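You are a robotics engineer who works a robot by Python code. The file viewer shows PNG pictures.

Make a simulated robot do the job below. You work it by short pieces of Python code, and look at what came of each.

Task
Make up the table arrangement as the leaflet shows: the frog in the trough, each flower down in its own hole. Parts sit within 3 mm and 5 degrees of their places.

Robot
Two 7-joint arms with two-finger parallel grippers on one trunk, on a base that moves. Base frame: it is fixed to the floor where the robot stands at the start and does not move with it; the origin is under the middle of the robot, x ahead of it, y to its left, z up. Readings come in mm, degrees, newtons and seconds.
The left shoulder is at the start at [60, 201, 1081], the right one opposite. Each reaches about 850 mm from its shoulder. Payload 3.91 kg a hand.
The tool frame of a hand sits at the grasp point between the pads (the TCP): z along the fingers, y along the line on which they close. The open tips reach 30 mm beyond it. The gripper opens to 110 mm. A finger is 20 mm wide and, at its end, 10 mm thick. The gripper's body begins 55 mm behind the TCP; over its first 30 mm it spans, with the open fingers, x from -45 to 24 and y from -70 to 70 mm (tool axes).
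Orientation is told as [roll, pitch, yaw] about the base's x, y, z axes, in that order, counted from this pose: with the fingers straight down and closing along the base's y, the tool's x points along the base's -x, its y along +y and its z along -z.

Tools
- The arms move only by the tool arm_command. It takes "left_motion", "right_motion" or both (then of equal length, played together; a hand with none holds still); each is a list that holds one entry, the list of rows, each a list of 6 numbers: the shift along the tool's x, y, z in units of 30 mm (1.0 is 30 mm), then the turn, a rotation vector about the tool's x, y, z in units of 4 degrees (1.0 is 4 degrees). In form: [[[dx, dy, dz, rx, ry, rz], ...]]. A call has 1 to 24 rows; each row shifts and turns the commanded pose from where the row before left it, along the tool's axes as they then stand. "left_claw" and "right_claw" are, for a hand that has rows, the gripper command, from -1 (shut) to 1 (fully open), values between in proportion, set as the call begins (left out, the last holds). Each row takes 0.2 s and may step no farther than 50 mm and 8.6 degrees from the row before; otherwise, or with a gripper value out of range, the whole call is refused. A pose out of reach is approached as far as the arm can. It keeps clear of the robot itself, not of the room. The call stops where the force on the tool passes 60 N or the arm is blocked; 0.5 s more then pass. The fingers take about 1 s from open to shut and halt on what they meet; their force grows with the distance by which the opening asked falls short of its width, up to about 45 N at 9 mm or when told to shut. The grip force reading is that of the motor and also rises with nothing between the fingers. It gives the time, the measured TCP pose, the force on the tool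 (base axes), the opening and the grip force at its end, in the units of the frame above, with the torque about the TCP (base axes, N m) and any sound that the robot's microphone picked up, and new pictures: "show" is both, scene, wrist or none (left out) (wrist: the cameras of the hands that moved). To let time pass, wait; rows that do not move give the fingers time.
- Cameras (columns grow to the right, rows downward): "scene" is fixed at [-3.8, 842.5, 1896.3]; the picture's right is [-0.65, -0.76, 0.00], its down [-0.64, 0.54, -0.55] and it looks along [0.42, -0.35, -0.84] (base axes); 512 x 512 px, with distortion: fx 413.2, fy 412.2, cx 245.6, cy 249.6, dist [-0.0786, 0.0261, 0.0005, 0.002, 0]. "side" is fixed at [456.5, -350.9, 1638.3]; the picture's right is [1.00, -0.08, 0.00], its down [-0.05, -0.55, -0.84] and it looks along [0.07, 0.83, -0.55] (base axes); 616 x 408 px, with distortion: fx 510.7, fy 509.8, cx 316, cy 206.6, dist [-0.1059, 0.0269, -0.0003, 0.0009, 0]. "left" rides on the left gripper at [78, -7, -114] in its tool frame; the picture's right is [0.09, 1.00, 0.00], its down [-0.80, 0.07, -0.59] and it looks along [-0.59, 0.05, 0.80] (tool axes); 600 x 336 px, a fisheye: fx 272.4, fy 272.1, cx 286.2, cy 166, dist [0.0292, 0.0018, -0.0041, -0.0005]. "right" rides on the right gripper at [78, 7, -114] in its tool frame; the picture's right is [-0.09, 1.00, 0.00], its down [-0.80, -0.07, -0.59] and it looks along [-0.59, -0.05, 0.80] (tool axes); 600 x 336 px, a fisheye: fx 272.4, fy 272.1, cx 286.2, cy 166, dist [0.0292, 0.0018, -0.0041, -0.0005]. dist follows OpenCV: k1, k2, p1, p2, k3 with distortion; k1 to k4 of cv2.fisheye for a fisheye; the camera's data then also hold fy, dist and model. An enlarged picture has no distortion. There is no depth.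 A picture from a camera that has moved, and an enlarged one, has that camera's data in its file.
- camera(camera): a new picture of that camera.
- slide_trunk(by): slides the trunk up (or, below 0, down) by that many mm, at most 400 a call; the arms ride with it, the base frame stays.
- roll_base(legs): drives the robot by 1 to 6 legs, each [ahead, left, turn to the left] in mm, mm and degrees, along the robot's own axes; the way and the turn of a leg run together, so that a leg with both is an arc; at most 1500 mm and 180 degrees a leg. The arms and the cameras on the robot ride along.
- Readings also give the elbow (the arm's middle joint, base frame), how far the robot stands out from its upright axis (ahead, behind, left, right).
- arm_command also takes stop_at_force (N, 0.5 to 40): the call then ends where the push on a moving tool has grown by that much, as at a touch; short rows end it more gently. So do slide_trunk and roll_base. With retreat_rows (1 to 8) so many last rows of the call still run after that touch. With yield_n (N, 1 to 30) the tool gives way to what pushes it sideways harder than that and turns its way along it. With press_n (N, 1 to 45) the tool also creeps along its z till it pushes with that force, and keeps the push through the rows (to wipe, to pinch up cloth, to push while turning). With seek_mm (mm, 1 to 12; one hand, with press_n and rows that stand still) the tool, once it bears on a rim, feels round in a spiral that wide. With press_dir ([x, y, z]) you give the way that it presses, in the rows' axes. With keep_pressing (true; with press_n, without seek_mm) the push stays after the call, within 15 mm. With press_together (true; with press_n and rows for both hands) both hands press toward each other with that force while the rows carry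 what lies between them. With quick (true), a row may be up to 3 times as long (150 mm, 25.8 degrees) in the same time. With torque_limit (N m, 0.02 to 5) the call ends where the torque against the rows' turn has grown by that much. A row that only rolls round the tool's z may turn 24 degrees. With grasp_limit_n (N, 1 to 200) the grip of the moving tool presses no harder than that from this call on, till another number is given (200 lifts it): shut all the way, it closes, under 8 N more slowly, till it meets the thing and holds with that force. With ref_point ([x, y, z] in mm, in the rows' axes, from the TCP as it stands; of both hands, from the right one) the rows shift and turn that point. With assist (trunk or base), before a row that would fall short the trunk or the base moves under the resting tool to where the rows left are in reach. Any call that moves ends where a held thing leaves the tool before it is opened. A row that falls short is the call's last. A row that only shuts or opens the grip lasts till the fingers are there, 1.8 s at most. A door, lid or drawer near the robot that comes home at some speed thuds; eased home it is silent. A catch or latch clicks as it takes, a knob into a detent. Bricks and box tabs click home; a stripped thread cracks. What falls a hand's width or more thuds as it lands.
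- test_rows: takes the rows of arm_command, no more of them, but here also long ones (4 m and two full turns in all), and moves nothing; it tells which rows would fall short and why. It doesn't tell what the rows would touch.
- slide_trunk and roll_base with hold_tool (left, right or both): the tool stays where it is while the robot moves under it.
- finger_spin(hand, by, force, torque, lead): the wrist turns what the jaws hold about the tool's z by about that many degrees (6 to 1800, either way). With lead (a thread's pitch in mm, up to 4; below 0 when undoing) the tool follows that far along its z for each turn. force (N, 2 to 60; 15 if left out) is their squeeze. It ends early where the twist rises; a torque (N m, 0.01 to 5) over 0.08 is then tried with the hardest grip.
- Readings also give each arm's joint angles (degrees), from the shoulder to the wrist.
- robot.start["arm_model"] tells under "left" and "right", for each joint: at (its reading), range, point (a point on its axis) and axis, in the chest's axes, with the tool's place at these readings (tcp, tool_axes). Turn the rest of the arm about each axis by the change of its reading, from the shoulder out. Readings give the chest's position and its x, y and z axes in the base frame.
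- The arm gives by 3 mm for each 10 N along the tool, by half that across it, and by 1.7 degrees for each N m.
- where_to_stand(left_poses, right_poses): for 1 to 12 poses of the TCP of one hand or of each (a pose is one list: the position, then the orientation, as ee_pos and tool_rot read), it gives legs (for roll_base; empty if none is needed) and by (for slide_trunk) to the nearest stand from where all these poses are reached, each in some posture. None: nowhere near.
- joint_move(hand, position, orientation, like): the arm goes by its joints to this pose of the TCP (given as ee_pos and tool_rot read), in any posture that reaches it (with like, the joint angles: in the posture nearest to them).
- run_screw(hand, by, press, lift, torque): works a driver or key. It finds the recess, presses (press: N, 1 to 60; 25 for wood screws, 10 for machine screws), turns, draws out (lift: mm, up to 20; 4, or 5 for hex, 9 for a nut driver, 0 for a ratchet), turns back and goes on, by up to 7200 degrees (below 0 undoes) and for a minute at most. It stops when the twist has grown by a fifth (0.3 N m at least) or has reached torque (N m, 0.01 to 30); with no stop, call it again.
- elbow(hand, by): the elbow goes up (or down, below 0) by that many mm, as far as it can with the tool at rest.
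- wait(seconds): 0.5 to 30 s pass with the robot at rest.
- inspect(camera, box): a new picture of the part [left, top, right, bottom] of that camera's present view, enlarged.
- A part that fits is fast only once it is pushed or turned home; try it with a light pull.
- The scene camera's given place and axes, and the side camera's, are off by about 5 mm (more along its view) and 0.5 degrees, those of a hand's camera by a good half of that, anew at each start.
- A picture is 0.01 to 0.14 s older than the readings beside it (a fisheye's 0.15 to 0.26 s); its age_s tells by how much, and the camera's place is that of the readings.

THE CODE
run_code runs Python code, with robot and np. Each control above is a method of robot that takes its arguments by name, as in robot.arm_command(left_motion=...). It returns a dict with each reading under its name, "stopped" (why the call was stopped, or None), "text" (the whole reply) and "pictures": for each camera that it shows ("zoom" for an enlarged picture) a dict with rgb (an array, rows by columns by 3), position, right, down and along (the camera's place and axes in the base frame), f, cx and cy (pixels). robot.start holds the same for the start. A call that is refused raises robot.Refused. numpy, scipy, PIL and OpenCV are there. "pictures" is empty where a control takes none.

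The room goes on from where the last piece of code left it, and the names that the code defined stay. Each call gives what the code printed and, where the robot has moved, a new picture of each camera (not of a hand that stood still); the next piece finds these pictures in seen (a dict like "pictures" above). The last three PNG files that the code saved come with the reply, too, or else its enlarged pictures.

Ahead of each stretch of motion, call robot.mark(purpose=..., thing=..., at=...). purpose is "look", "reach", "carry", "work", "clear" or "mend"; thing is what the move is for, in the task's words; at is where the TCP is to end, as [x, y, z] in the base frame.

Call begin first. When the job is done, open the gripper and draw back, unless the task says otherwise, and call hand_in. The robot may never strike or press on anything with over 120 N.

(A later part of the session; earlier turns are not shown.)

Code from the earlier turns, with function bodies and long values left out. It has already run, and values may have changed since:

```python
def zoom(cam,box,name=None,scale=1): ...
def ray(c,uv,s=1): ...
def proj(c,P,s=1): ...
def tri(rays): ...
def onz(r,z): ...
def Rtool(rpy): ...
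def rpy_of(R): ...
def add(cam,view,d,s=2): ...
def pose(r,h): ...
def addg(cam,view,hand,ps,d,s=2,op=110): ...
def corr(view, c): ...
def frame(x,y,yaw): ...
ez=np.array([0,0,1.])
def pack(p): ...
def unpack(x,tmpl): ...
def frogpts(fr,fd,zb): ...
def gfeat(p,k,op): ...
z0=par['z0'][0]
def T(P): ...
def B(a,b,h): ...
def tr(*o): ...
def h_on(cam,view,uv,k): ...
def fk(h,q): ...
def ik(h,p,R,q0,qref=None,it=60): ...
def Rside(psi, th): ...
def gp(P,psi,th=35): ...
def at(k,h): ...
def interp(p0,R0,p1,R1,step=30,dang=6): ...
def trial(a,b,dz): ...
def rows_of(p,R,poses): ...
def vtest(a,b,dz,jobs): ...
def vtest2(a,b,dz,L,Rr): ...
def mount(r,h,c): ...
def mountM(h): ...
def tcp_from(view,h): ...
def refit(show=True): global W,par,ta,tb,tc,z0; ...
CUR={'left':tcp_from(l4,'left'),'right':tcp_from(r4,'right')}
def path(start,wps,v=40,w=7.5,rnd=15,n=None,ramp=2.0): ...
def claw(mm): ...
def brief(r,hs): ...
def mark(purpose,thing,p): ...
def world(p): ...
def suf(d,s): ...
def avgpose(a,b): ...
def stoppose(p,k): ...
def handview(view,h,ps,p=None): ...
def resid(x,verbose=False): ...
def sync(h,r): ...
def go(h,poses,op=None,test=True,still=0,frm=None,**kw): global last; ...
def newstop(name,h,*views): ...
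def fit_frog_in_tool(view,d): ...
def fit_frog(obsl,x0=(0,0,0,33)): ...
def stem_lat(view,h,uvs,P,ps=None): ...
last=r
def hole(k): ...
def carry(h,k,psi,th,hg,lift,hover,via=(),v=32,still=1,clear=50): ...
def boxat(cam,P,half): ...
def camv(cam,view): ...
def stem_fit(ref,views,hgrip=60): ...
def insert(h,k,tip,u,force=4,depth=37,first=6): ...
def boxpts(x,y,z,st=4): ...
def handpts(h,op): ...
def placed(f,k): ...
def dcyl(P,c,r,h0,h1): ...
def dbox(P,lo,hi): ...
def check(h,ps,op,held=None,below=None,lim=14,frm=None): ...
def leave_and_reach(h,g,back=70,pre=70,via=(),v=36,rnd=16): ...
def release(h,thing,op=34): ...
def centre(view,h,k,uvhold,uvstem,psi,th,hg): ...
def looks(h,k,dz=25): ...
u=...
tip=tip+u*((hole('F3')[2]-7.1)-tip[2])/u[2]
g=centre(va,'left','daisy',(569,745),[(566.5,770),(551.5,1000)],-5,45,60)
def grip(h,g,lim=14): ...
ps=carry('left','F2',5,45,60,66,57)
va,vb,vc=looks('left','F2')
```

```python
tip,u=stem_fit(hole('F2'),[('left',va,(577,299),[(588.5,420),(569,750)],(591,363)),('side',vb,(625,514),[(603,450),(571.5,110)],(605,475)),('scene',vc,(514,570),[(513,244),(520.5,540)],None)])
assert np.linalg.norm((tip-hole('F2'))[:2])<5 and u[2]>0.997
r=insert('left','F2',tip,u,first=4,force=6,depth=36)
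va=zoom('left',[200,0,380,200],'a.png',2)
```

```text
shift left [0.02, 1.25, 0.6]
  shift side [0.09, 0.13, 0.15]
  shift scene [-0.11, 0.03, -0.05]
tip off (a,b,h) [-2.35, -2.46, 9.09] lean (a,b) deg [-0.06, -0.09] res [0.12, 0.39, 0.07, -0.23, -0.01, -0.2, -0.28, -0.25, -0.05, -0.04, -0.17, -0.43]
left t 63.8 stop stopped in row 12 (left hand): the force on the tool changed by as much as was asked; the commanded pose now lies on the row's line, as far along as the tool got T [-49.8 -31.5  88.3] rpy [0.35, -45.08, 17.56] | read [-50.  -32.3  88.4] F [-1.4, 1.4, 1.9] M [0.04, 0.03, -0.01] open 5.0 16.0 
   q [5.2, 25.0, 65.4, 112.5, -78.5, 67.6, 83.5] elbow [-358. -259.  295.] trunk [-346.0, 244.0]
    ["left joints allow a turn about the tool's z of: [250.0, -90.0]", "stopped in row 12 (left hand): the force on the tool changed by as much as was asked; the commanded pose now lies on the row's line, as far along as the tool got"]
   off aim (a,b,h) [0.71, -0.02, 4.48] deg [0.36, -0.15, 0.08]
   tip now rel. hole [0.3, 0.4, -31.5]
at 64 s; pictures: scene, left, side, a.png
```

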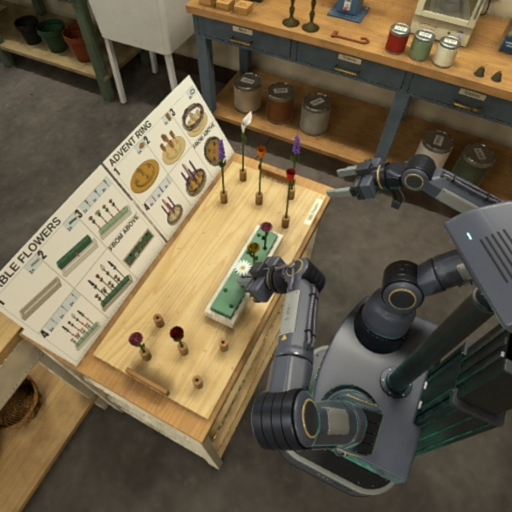

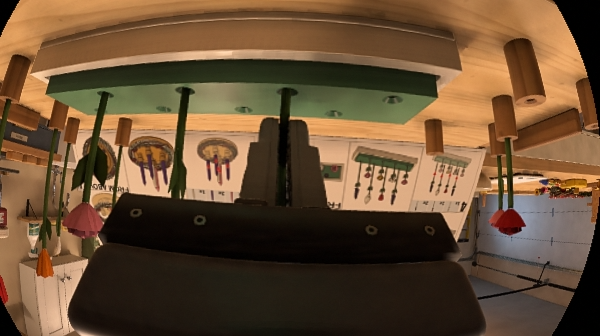

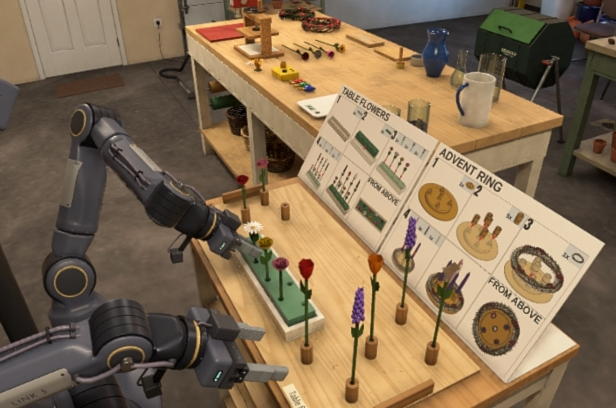

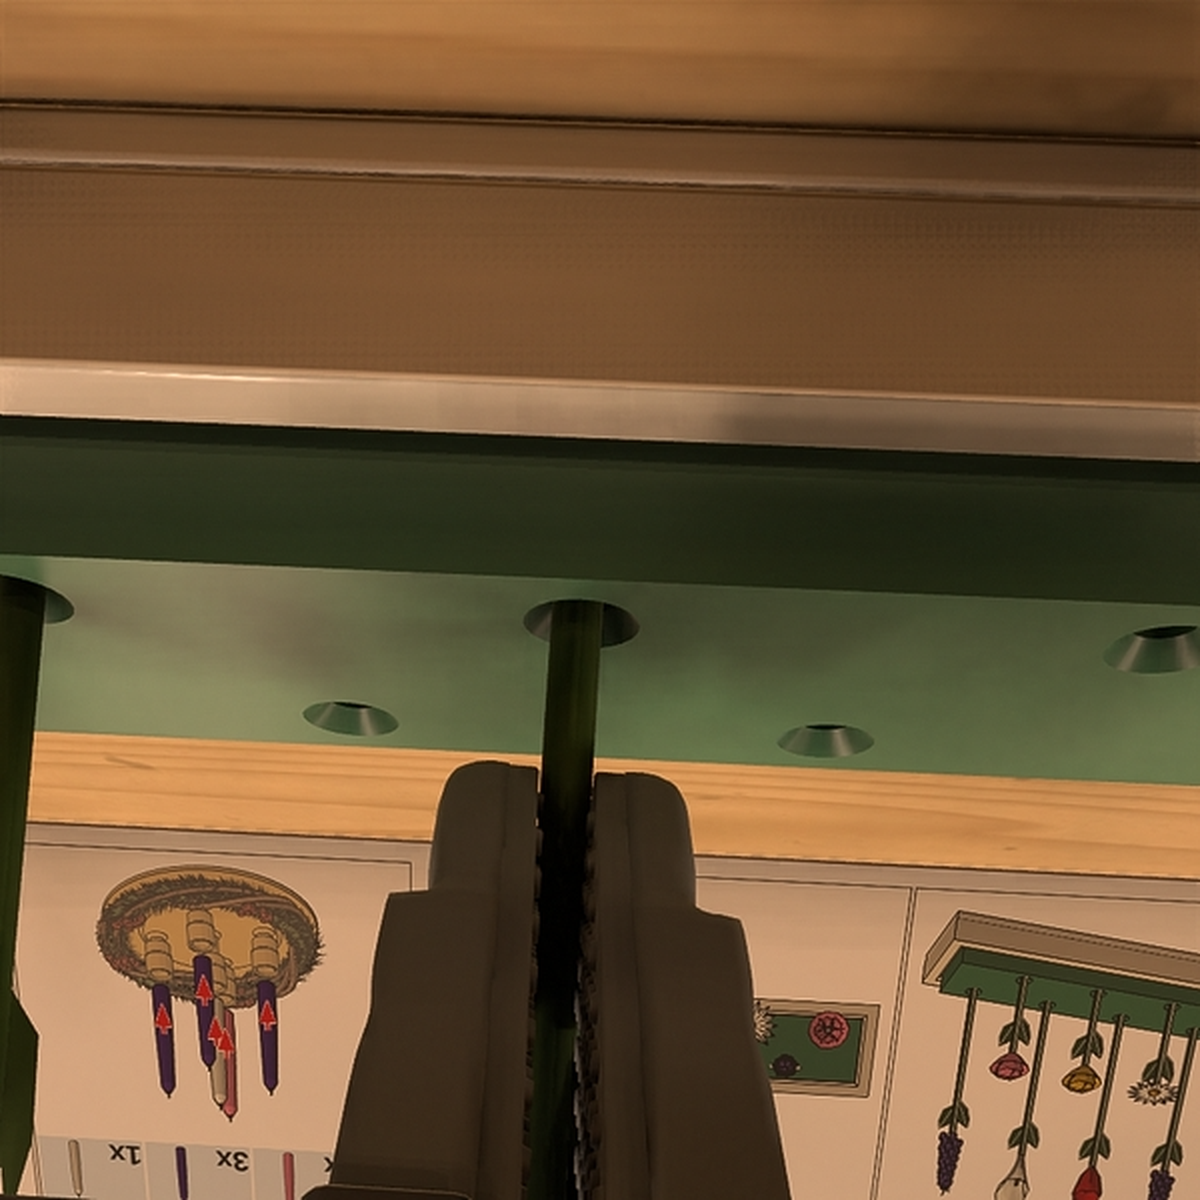

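```python
placed('daisy','F2')
g=gp(at('pinkB',56.5),32,45)
ps=leave_and_reach('left',g,back=88,pre=125,via=[gp(B(-300,-40,150),22,45)],rnd=20)
print(len(ps),[T(p).round().tolist() for p,R in ps]);check('left',ps,34,lim=20)
print(robot.test_rows(left_motion=[rows_of(*CUR['left'],ps)])['text'])
```

```text
17 [[-51.0, -42.0, 98.0], [-52.0, -62.0, 118.0], [-60.0, -85.0, 143.0], [-93.0, -88.0, 153.0], [-128.0, -82.0, 155.0], [-163.0, -77.0, 157.0], [-199.0, -71.0, 159.0], [-234.0, -66.0, 161.0], [-269.0, -60.0, 163.0], [-303.0, -50.0, 165.0], [-329.0, -26.0, 164.0], [-352.0, 1.0, 162.0], [-367.0, 30.0, 152.0], [-357.0, 54.0, 127.0], [-344.0, 76.0, 102.0], [-333.0, 93.0, 82.0], [-328.0, 101.0, 72.0]]
   near: {('finger', 'yellow1'): (19.3, 0), ('finger', 'daisy0'): (12.5, 0), ('finger', 'daisy1'): (3.1, 0), ('finger', 'daisy2'): (10.0, 2), ('body', 'daisy2'): (18.2, 0), ('finger', 'pinkB2'): (16.5, 14), ('finger', 'pinkB1'): (3.3, 16), ('finger', 'pinkB0'): (14.0, 15), ('finger', 'holder pinkB'): (6.5, 16), ('body', 'redrose2'): (12.4, 16), ('body', 'pinkB2'): (17.3, 16)}
every row is in reach
at 64 s; pictures: scene, side
```

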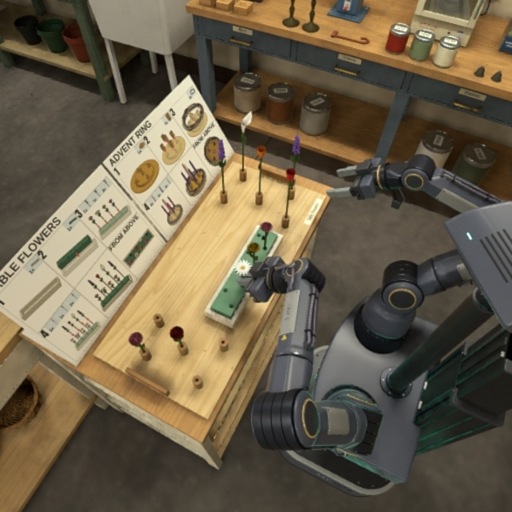

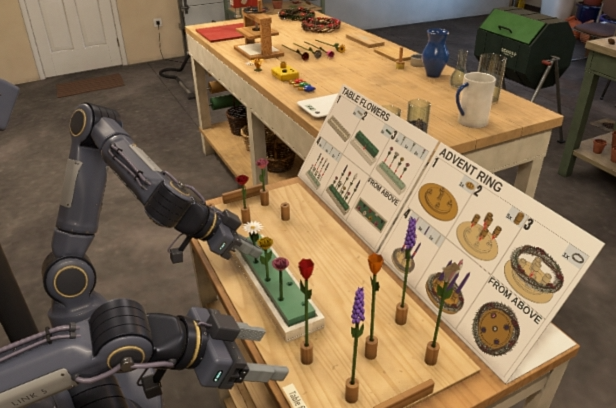

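```python
def leave_and_reach(h,g,back=70,pre=70,via=(),v=36,rnd=16,flat=10):
    p0,R0=CUR[h]
    wps=[(p0-R0[:,2]*back-ez*flat,R0)]+list(via)+[(g[0]-g[1][:,2]*pre,g[1]),g]
    return path(CUR[h],wps,v=v,w=7,rnd=rnd,ramp=2.5)
release('left','daisy')
mark('reach','pink flower',g[0])
ps=leave_and_reach('left',g,back=92,pre=125,via=[gp(B(-300,-40,150),22,45)],rnd=20);check('left',ps,34,lim=16)
r=go('left',ps,still=1)
va=zoom('left',[200,0,380,200],'a.png',2)
vc=zoom('scene',boxat('scene',at('pinkB',60),45),'c.png',2)
```

```text
left t 64.7 stop None T [-49.  -30.4  88.3] rpy [0.29, -45.08, 17.56] | read [-50.  -31.3  88.3] F [0.4, 0.9, 0.5] M [-0.02, 0.04, 0.01] open 33.7 0.2 
   q [5.1, 25.2, 65.3, 112.4, -78.6, 67.7, 83.5] elbow [-359. -255.  297.] trunk [-346.0, 244.0]
    ["left joints allow a turn about the tool's z of: [250.0, -90.0]"]
   near: {('finger', 'daisy0'): (11.8, 0), ('finger', 'daisy1'): (2.5, 0), ('finger', 'daisy2'): (9.8, 0), ('finger', 'pinkB1'): (3.3, 16), ('finger', 'pinkB0'): (14.0, 15), ('finger', 'holder pinkB'): (6.5, 16), ('body', 'redrose2'): (12.4, 16)}
left t 68.7 stop None T [-329.3  103.    69.3] rpy [-0.3, -44.79, -8.8] | read [-329.5  102.7   70. ] F [-0.5, -0.1, 0.3] M [0.04, -0.02, 0.0] open 33.7 0.0 
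   q [-0.7, 15.4, -16.8, 89.6, 27.9, 43.8, -67.7] elbow [-350. -311.  317.] trunk [-346.0, 244.0]
    ["left joints allow a turn about the tool's z of: [110.0, -260.0]"]
   off aim (a,b,h) [-1.61, 1.64, -2.71] deg [-0.18, 0.24, 0.17]
at 69 s; pictures: scene, left, side, a.png, c.png
```

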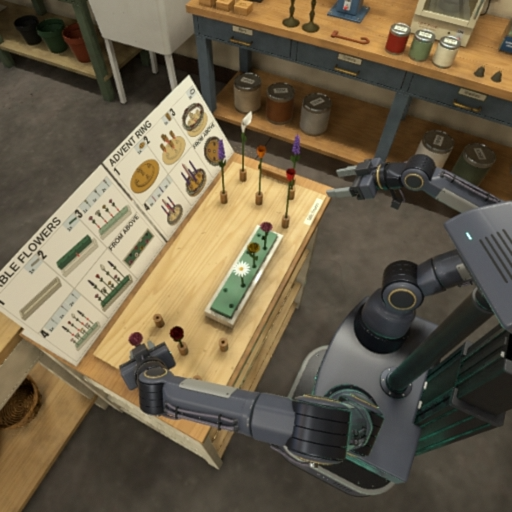

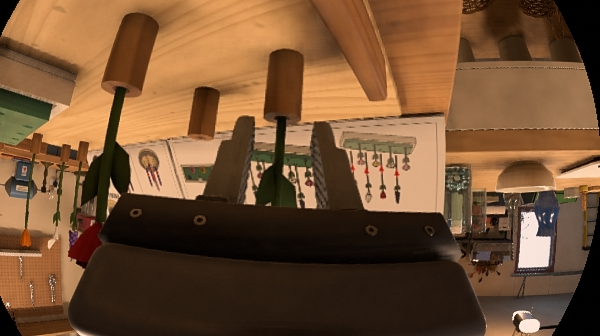

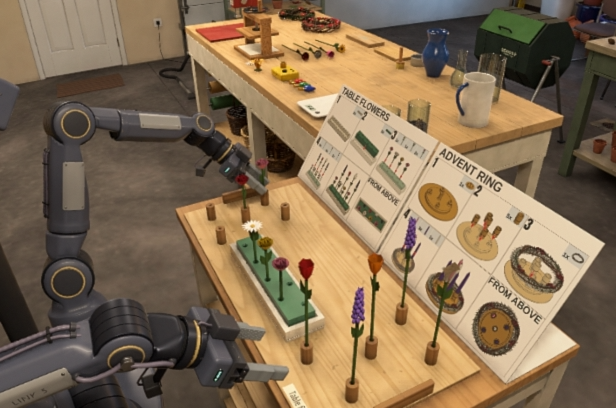

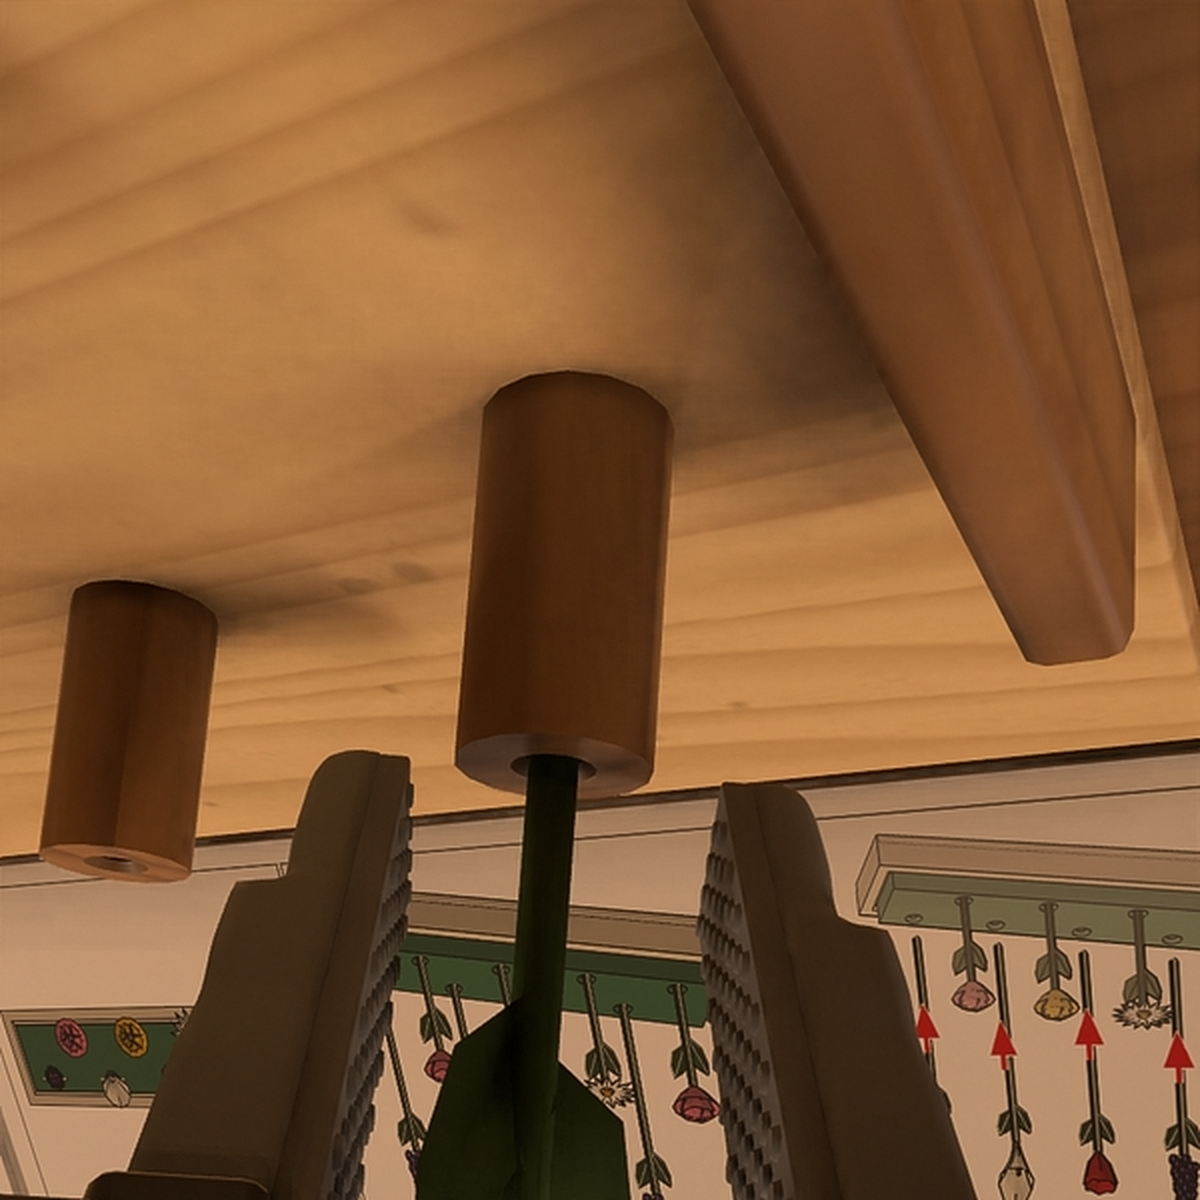

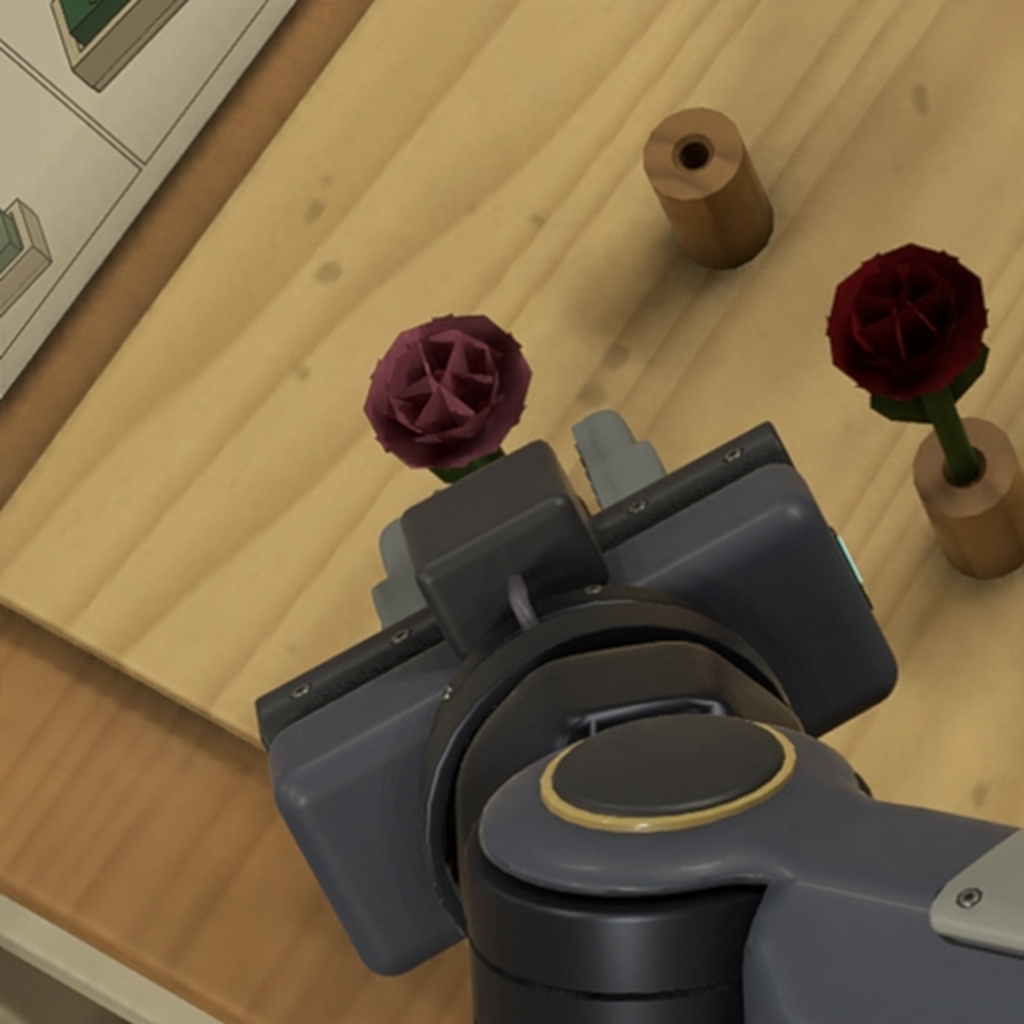

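```python
g=centre(va,'left','pinkB',(554,766),[(549.5,820),(540.5,980)],32,45,56.5)
r=grip('left',g)
mark('carry','pink flower',gp(np.r_[hole('F1')[:2],z0+67],5,45)[0])
p0,R0=CUR['left'];tgt=gp(np.r_[hole('F1')[:2],z0+56.5+56],5,45)
up=[(p0+ez*d,R0) for d in (5,15,27,39,50)]
ps=up+path(up[-1],[(p0+ez*92,R0),gp(B(-225,75,149),20,45),(tgt[0]+ez*22,tgt[1]),tgt],v=32,w=6,rnd=14)
print(len(ps),[T(p).round().tolist() for p,R in ps])
check('left',ps,5,held='pinkB',below=56.5,lim=25)
print(robot.test_rows(left_motion=[rows_of(*CUR['left'],ps)])['text'])
```

```text
lateral holder/stem [-1.49, -1.59, -1.4] heights [40.7, 47.0, 65.2]
   correction [0.98, -1.24, 2.83]
left t 71.1 stop None T [-327.5  101.7   72.2] rpy [-0.49, -45.08, -8.95] | read [-327.9  101.1   72.3] F [-0.9, 1.7, 0.0] M [-0.01, 0.01, 0.03] open 4.2 42.5 
   q [-0.7, 15.1, -16.6, 89.7, 27.9, 44.2, -67.7] elbow [-352. -313.  319.] trunk [-346.0, 244.0]
    ["left joints allow a turn about the tool's z of: [110.0, -260.0]"]
   off aim (a,b,h) [0.88, -0.06, -0.01] deg [-0.35, -0.02, -0.12]
16 [[-327.0, 102.0, 77.0], [-327.0, 102.0, 87.0], [-327.0, 102.0, 99.0], [-327.0, 102.0, 111.0], [-327.0, 102.0, 122.0], [-327.0, 102.0, 137.0], [-316.0, 97.0, 162.0], [-289.0, 85.0, 164.0], [-261.0, 74.0, 164.0], [-234.0, 61.0, 164.0], [-210.0, 43.0, 162.0], [-187.0, 24.0, 159.0], [-164.0, 5.0, 156.0], [-141.0, -14.0, 153.0], [-120.0, -31.0, 143.0], [-117.0, -33.0, 128.0]]
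   near: {('finger', 'holder pinkB'): (8.3, 0), ('body', 'redrose2'): (12.8, 0), ('finger', 'redrose2'): (21.1, 10), ('finger', 'daisy2'): (21.9, 15), ('held', 'frog'): (13.0, 15)}
every row is in reach
at 71 s; pictures: scene, left, side
```

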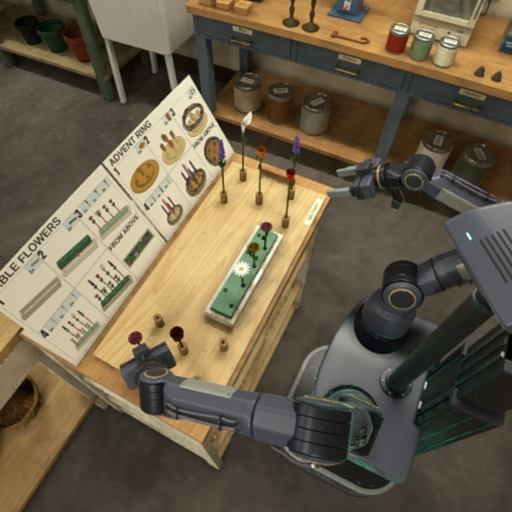

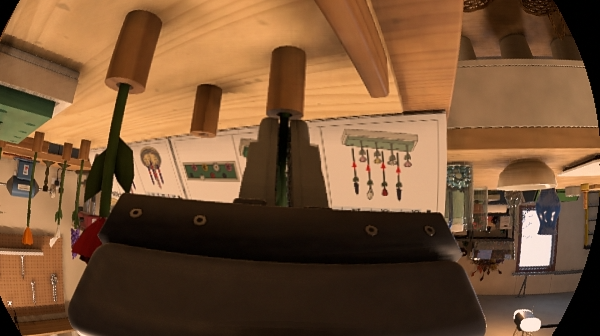

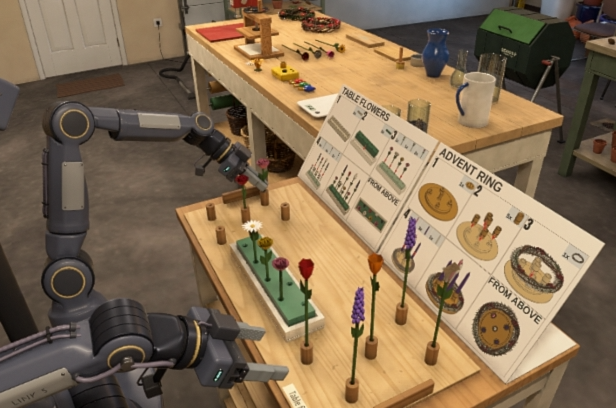

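```python
r=go('left',ps,still=2)
va,vb,vc=looks('left','F1')
```

```text
left t 74.9 stop None T [-115.7  -36.1  127.3] rpy [0.48, -44.81, 17.14] | read [-116.2  -36.6  127.4] F [-0.5, -0.2, -0.4] M [0.01, 0.0, 0.01] open 5.0 15.3 
   q [-40.2, 1.6, 1.1, 113.1, -52.9, 49.1, 58.1] elbow [-350. -391.  332.] trunk [-346.0, 244.0]
    ["left joints allow a turn about the tool's z of: [230.0, -110.0]"]
   off aim (a,b,h) [1.56, -2.79, -0.73] deg [0.26, 0.28, -0.35]
at 75 s; pictures: scene, left, side, a.png, b.png, c.png
```

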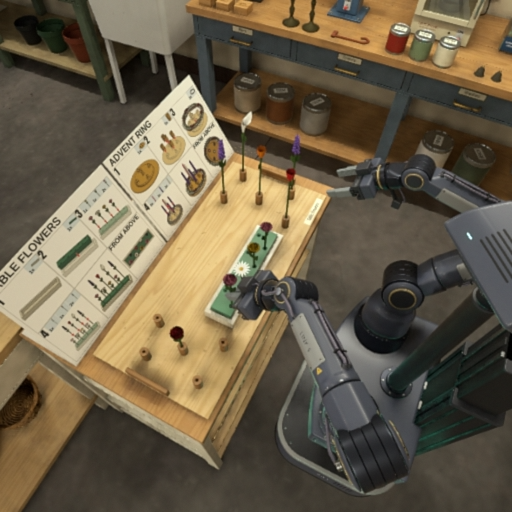

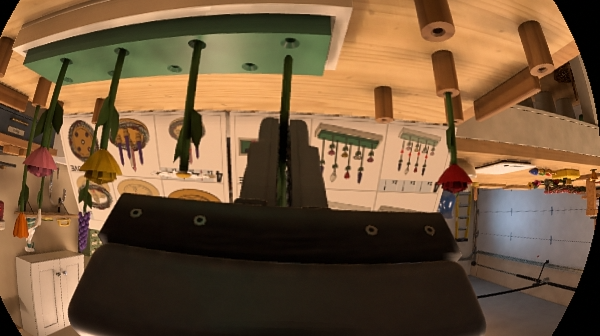

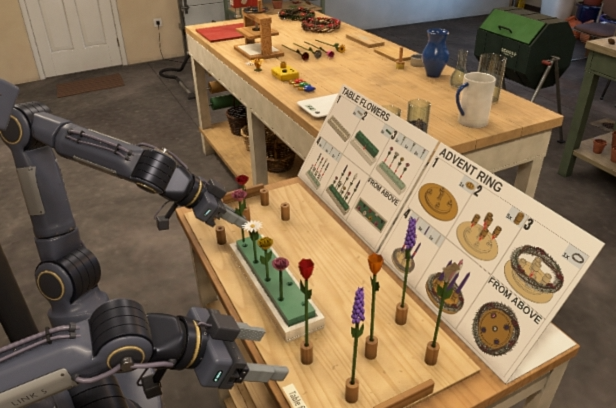

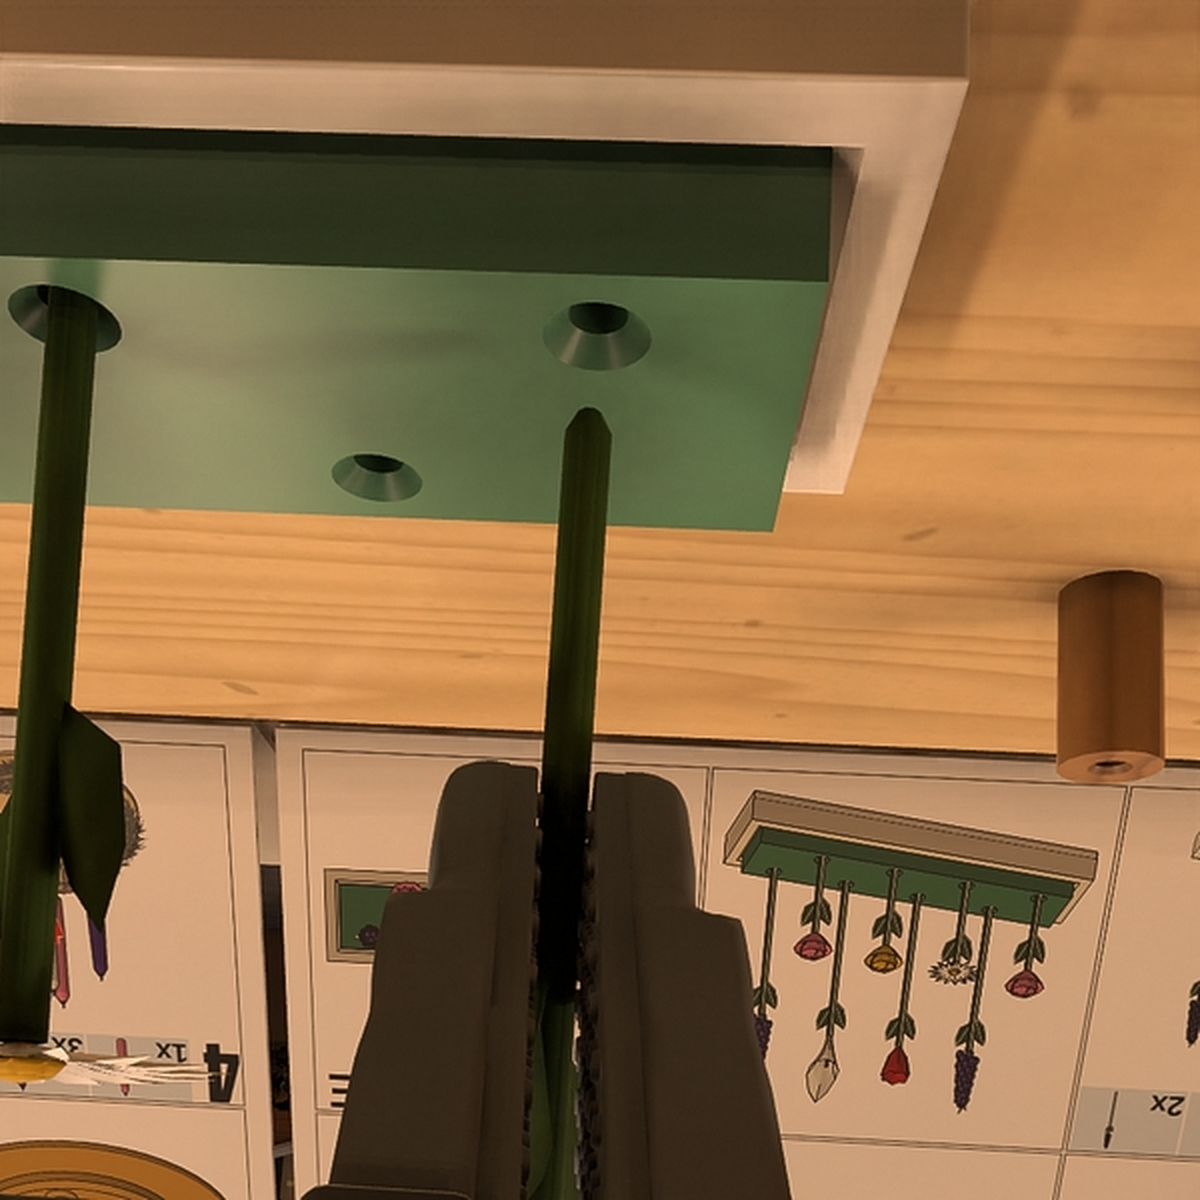

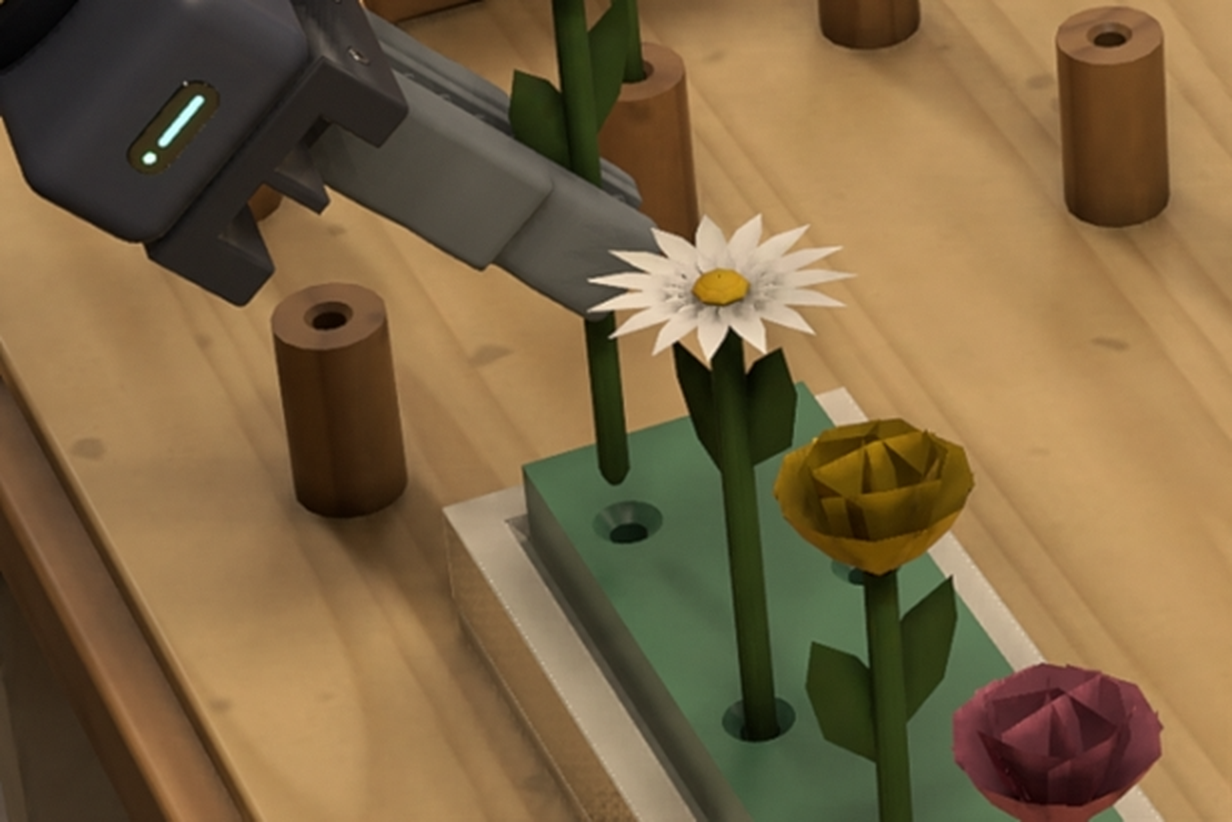

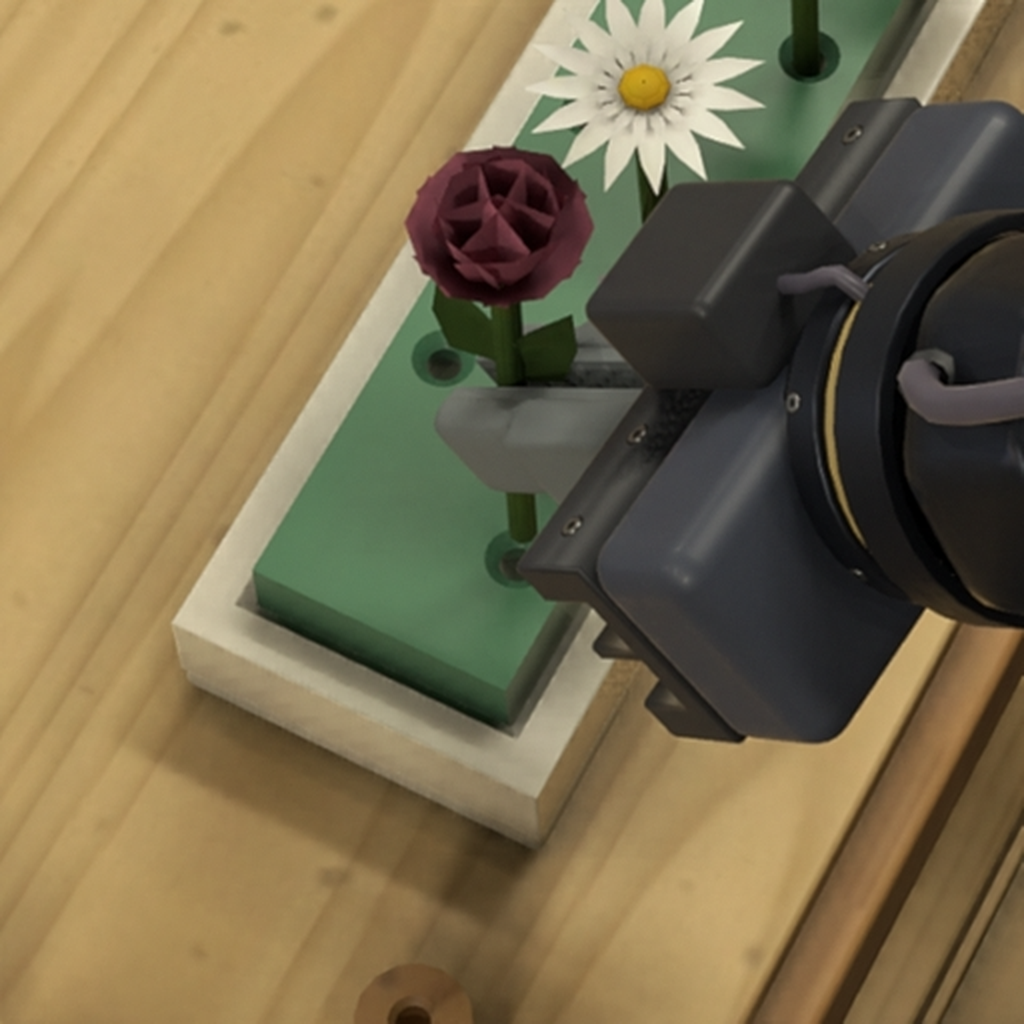

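```python
tip,u=stem_fit(hole('F1'),[('left',va,(597,336),[(586.5,450),(567.5,750)],(589,408)),('side',vb,(628,522),[(612,450),(568,10)],(615,481)),('scene',vc,None,[(506.5,315),(522,520)],None)])
assert np.linalg.norm((tip-hole('F1'))[:2])<5 and u[2]>0.997
r=insert('left','F1',tip,u,first=4,force=6,depth=36)
va=zoom('left',[200,0,380,200],'a.png',2)
```

```text
shift left [-0.73, 0.91, -0.55]
  shift side [-0.17, 0.11, 0.17]
tip off (a,b,h) [0.31, -1.73, 10.51] lean (a,b) deg [0.23, 0.06] res [-0.03, -0.03, -0.01, -0.0, -0.02, 0.05, 0.01, -0.0, 0.02, 0.02, 0.01, 0.07]
left t 77.9 stop stopped in row 12 (left hand): the force on the tool changed by as much as was asked; the commanded pose now lies on the row's line, as far along as the tool got T [-116.9  -34.4   84.5] rpy [-0.19, -45.08, 18.17] | read [-116.6  -35.5   84.8] F [-0.5, 0.4, 1.6] M [0.03, -0.04, 0.02] open 5.0 15.8 
   q [-38.9, 3.8, -0.1, 119.3, -60.1, 42.5, 67.0] elbow [-341. -384.  330.] trunk [-346.0, 244.0]
    ["left joints allow a turn about the tool's z of: [240.0, -100.0]", "stopped in row 12 (left hand): the force on the tool changed by as much as was asked; the commanded pose now lies on the row's line, as far along as the tool got"]
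   off aim (a,b,h) [-0.54, 0.01, 3.74] deg [-0.18, -0.26, 0.55]
   tip now rel. hole [-0.4, 0.2, -32.2]
at 78 s; pictures: scene, left, side, a.png
```

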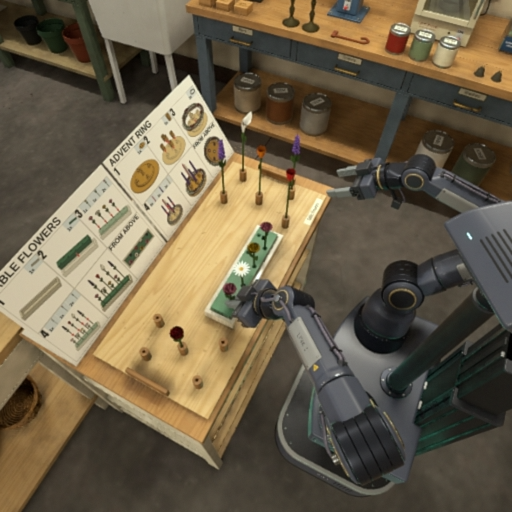

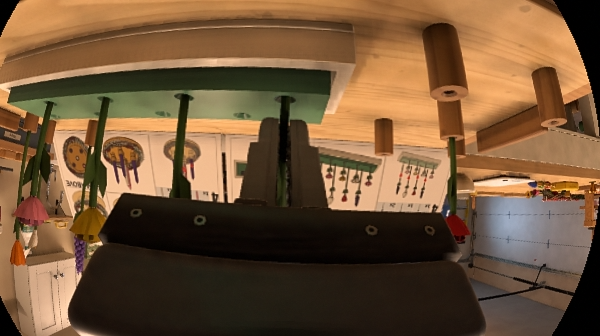

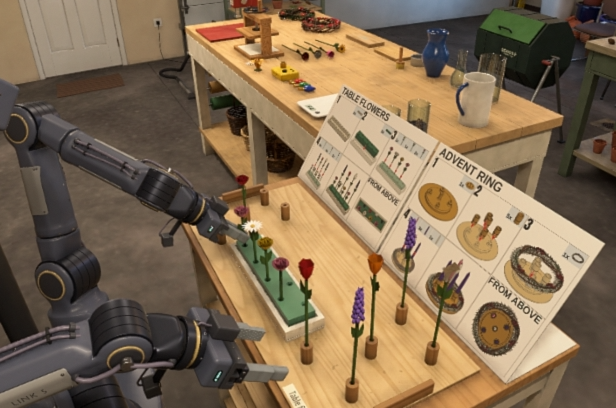

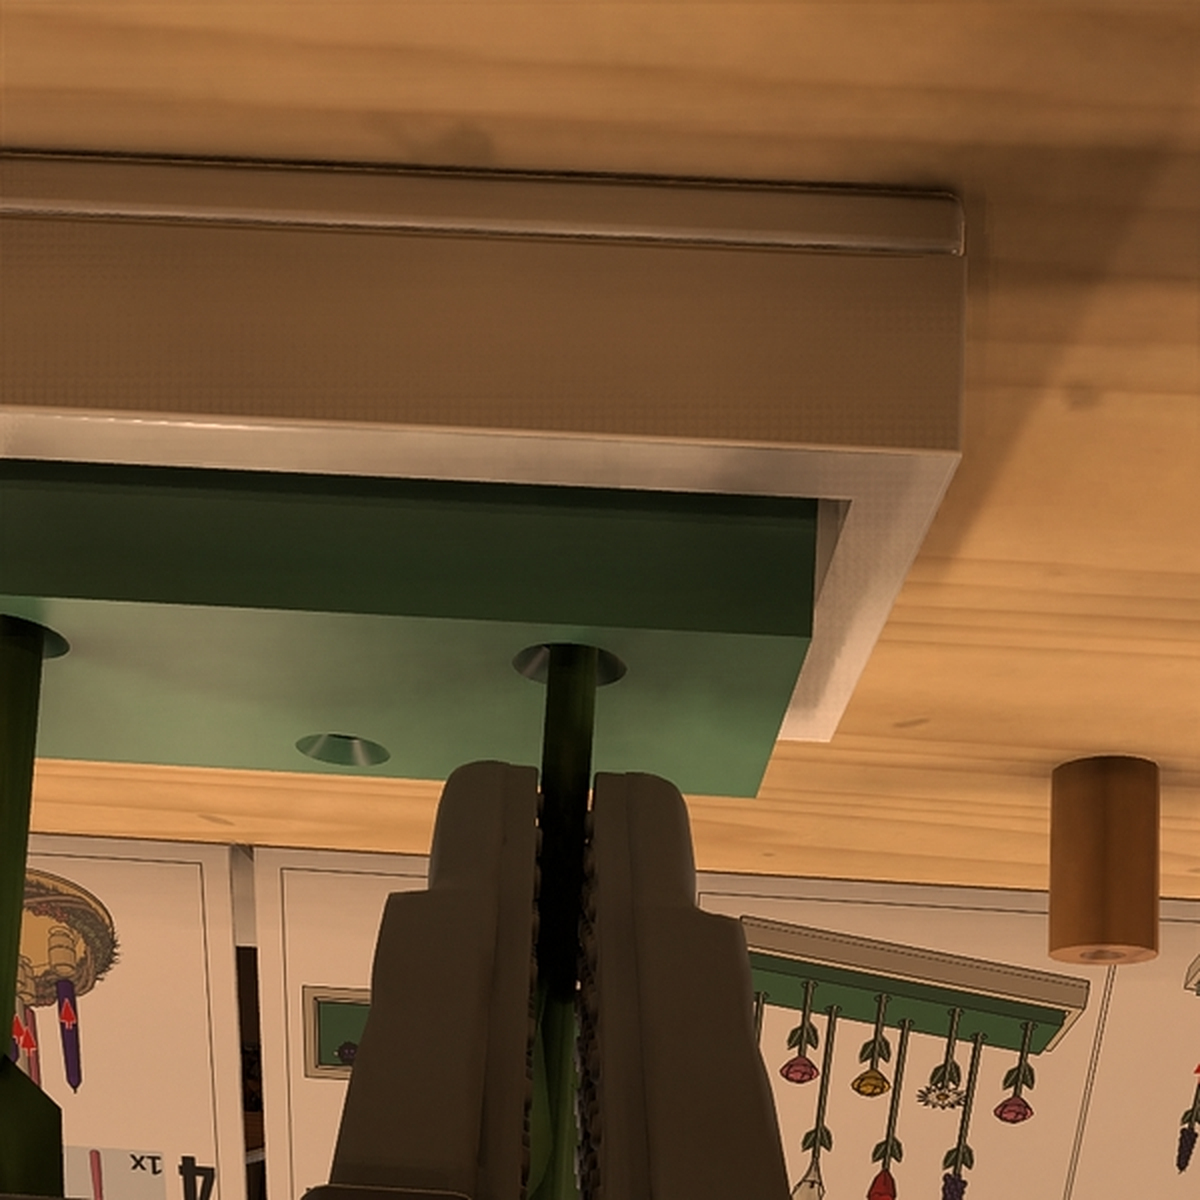

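```python
placed('pinkB','F1')
release('left','pink flower')
def both(psL,psR,opL=None,opR=None,still=1):
    global last
    n=max(len(psL),len(psR))+still;a={}
    for h,ps,op in(('left',psL,opL),('right',psR,opR)):
        rows=rows_of(*CUR[h],ps);a[h+'_motion']=[rows+[[0.]*6]*(n-len(rows))]
    t=robot.test_rows(**a)['text']
    if 'every row is in reach' not in t: raise RuntimeError(t)
    if opL is not None:a['left_claw']=claw(opL)
    if opR is not None:a['right_claw']=claw(opR)
    r=robot.arm_command(**a);last=r;sync('left',r);sync('right',r);brief(r,['left','right']);return r
sync('right',last)
parkL=gp(B(-290,-125,140),35,40)
p0,R0=CUR['left']
psL=path(CUR['left'],[(p0-R0[:,2]*90-ez*10,R0),parkL],v=34,w=7,rnd=16,ramp=2.5)
g=gp(at('redtul',139),0,35)
psR=path(CUR['right'],[(g[0]-g[1][:,2]*75,g[1]),g],n=len(psL),rnd=14,ramp=2.5)
check('left',psL,34);check('right',psR,34);check('right',psR[:len(psR)//2],74)
mark('reach','red tulip',g[0])
r=both(psL,psR,opR=34)
va=zoom('right',[200,0,380,200],'a.png',2)
vb=zoom('side',boxat('side',at('redtul',140),60),'b.png',2)
vl=zoom('left',[130,40,300,190],'c.png',2)
```

```text
left t 78.7 stop None T [-117.4  -34.6   84.1] rpy [-0.17, -45.06, 18.15] | read [-117.2  -35.7   84.4] F [0.0, 0.5, -0.5] M [-0.01, -0.03, 0.02] open 33.9 0.2 
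   q [-38.9, 3.7, -0.2, 119.4, -60.1, 42.4, 67.0] elbow [-341. -384.  330.] trunk [-346.0, 244.0]
    ["left joints allow a turn about the tool's z of: [240.0, -100.0]"]
   near: {('finger', 'pinkB0'): (13.9, 0), ('finger', 'pinkB1'): (3.5, 0)}
   near: {('finger', 'redtul1'): (3.6, 8)}
   near: {}
left t 82.3 stop None T [-300.6 -137.   153. ] rpy [-0.29, -50.18, -12.24] | read [-300.8 -136.8  152.9] F [1.1, -0.9, -0.3] M [0.04, 0.01, -0.01] open 33.9 0.1 
   q [-57.6, -45.1, -30.3, 117.4, -30.9, 62.7, -11.1] elbow [-513. -530.  170.] trunk [-346.0, 244.0]
right t 82.3 stop None T [210.4 -41.6 150.3] rpy [0.14, -55.02, 22.65] | read [210.6 -42.  149.9] F [0.3, -0.6, -0.7] M [-0.01, -0.01, 0.0] open 33.7 0.0 
   q [10.2, -20.1, 16.4, 120.9, -29.1, 26.7, 17.6] elbow [ 252. -515.  321.] trunk [-346.0, 244.0]
    ["left joints allow a turn about the tool's z of: [200.0, -270.0]", "right joints allow a turn about the tool's z of: [220.0, -210.0]"]
at 82 s; pictures: scene, right, left, side, a.png, b.png, c.png
```

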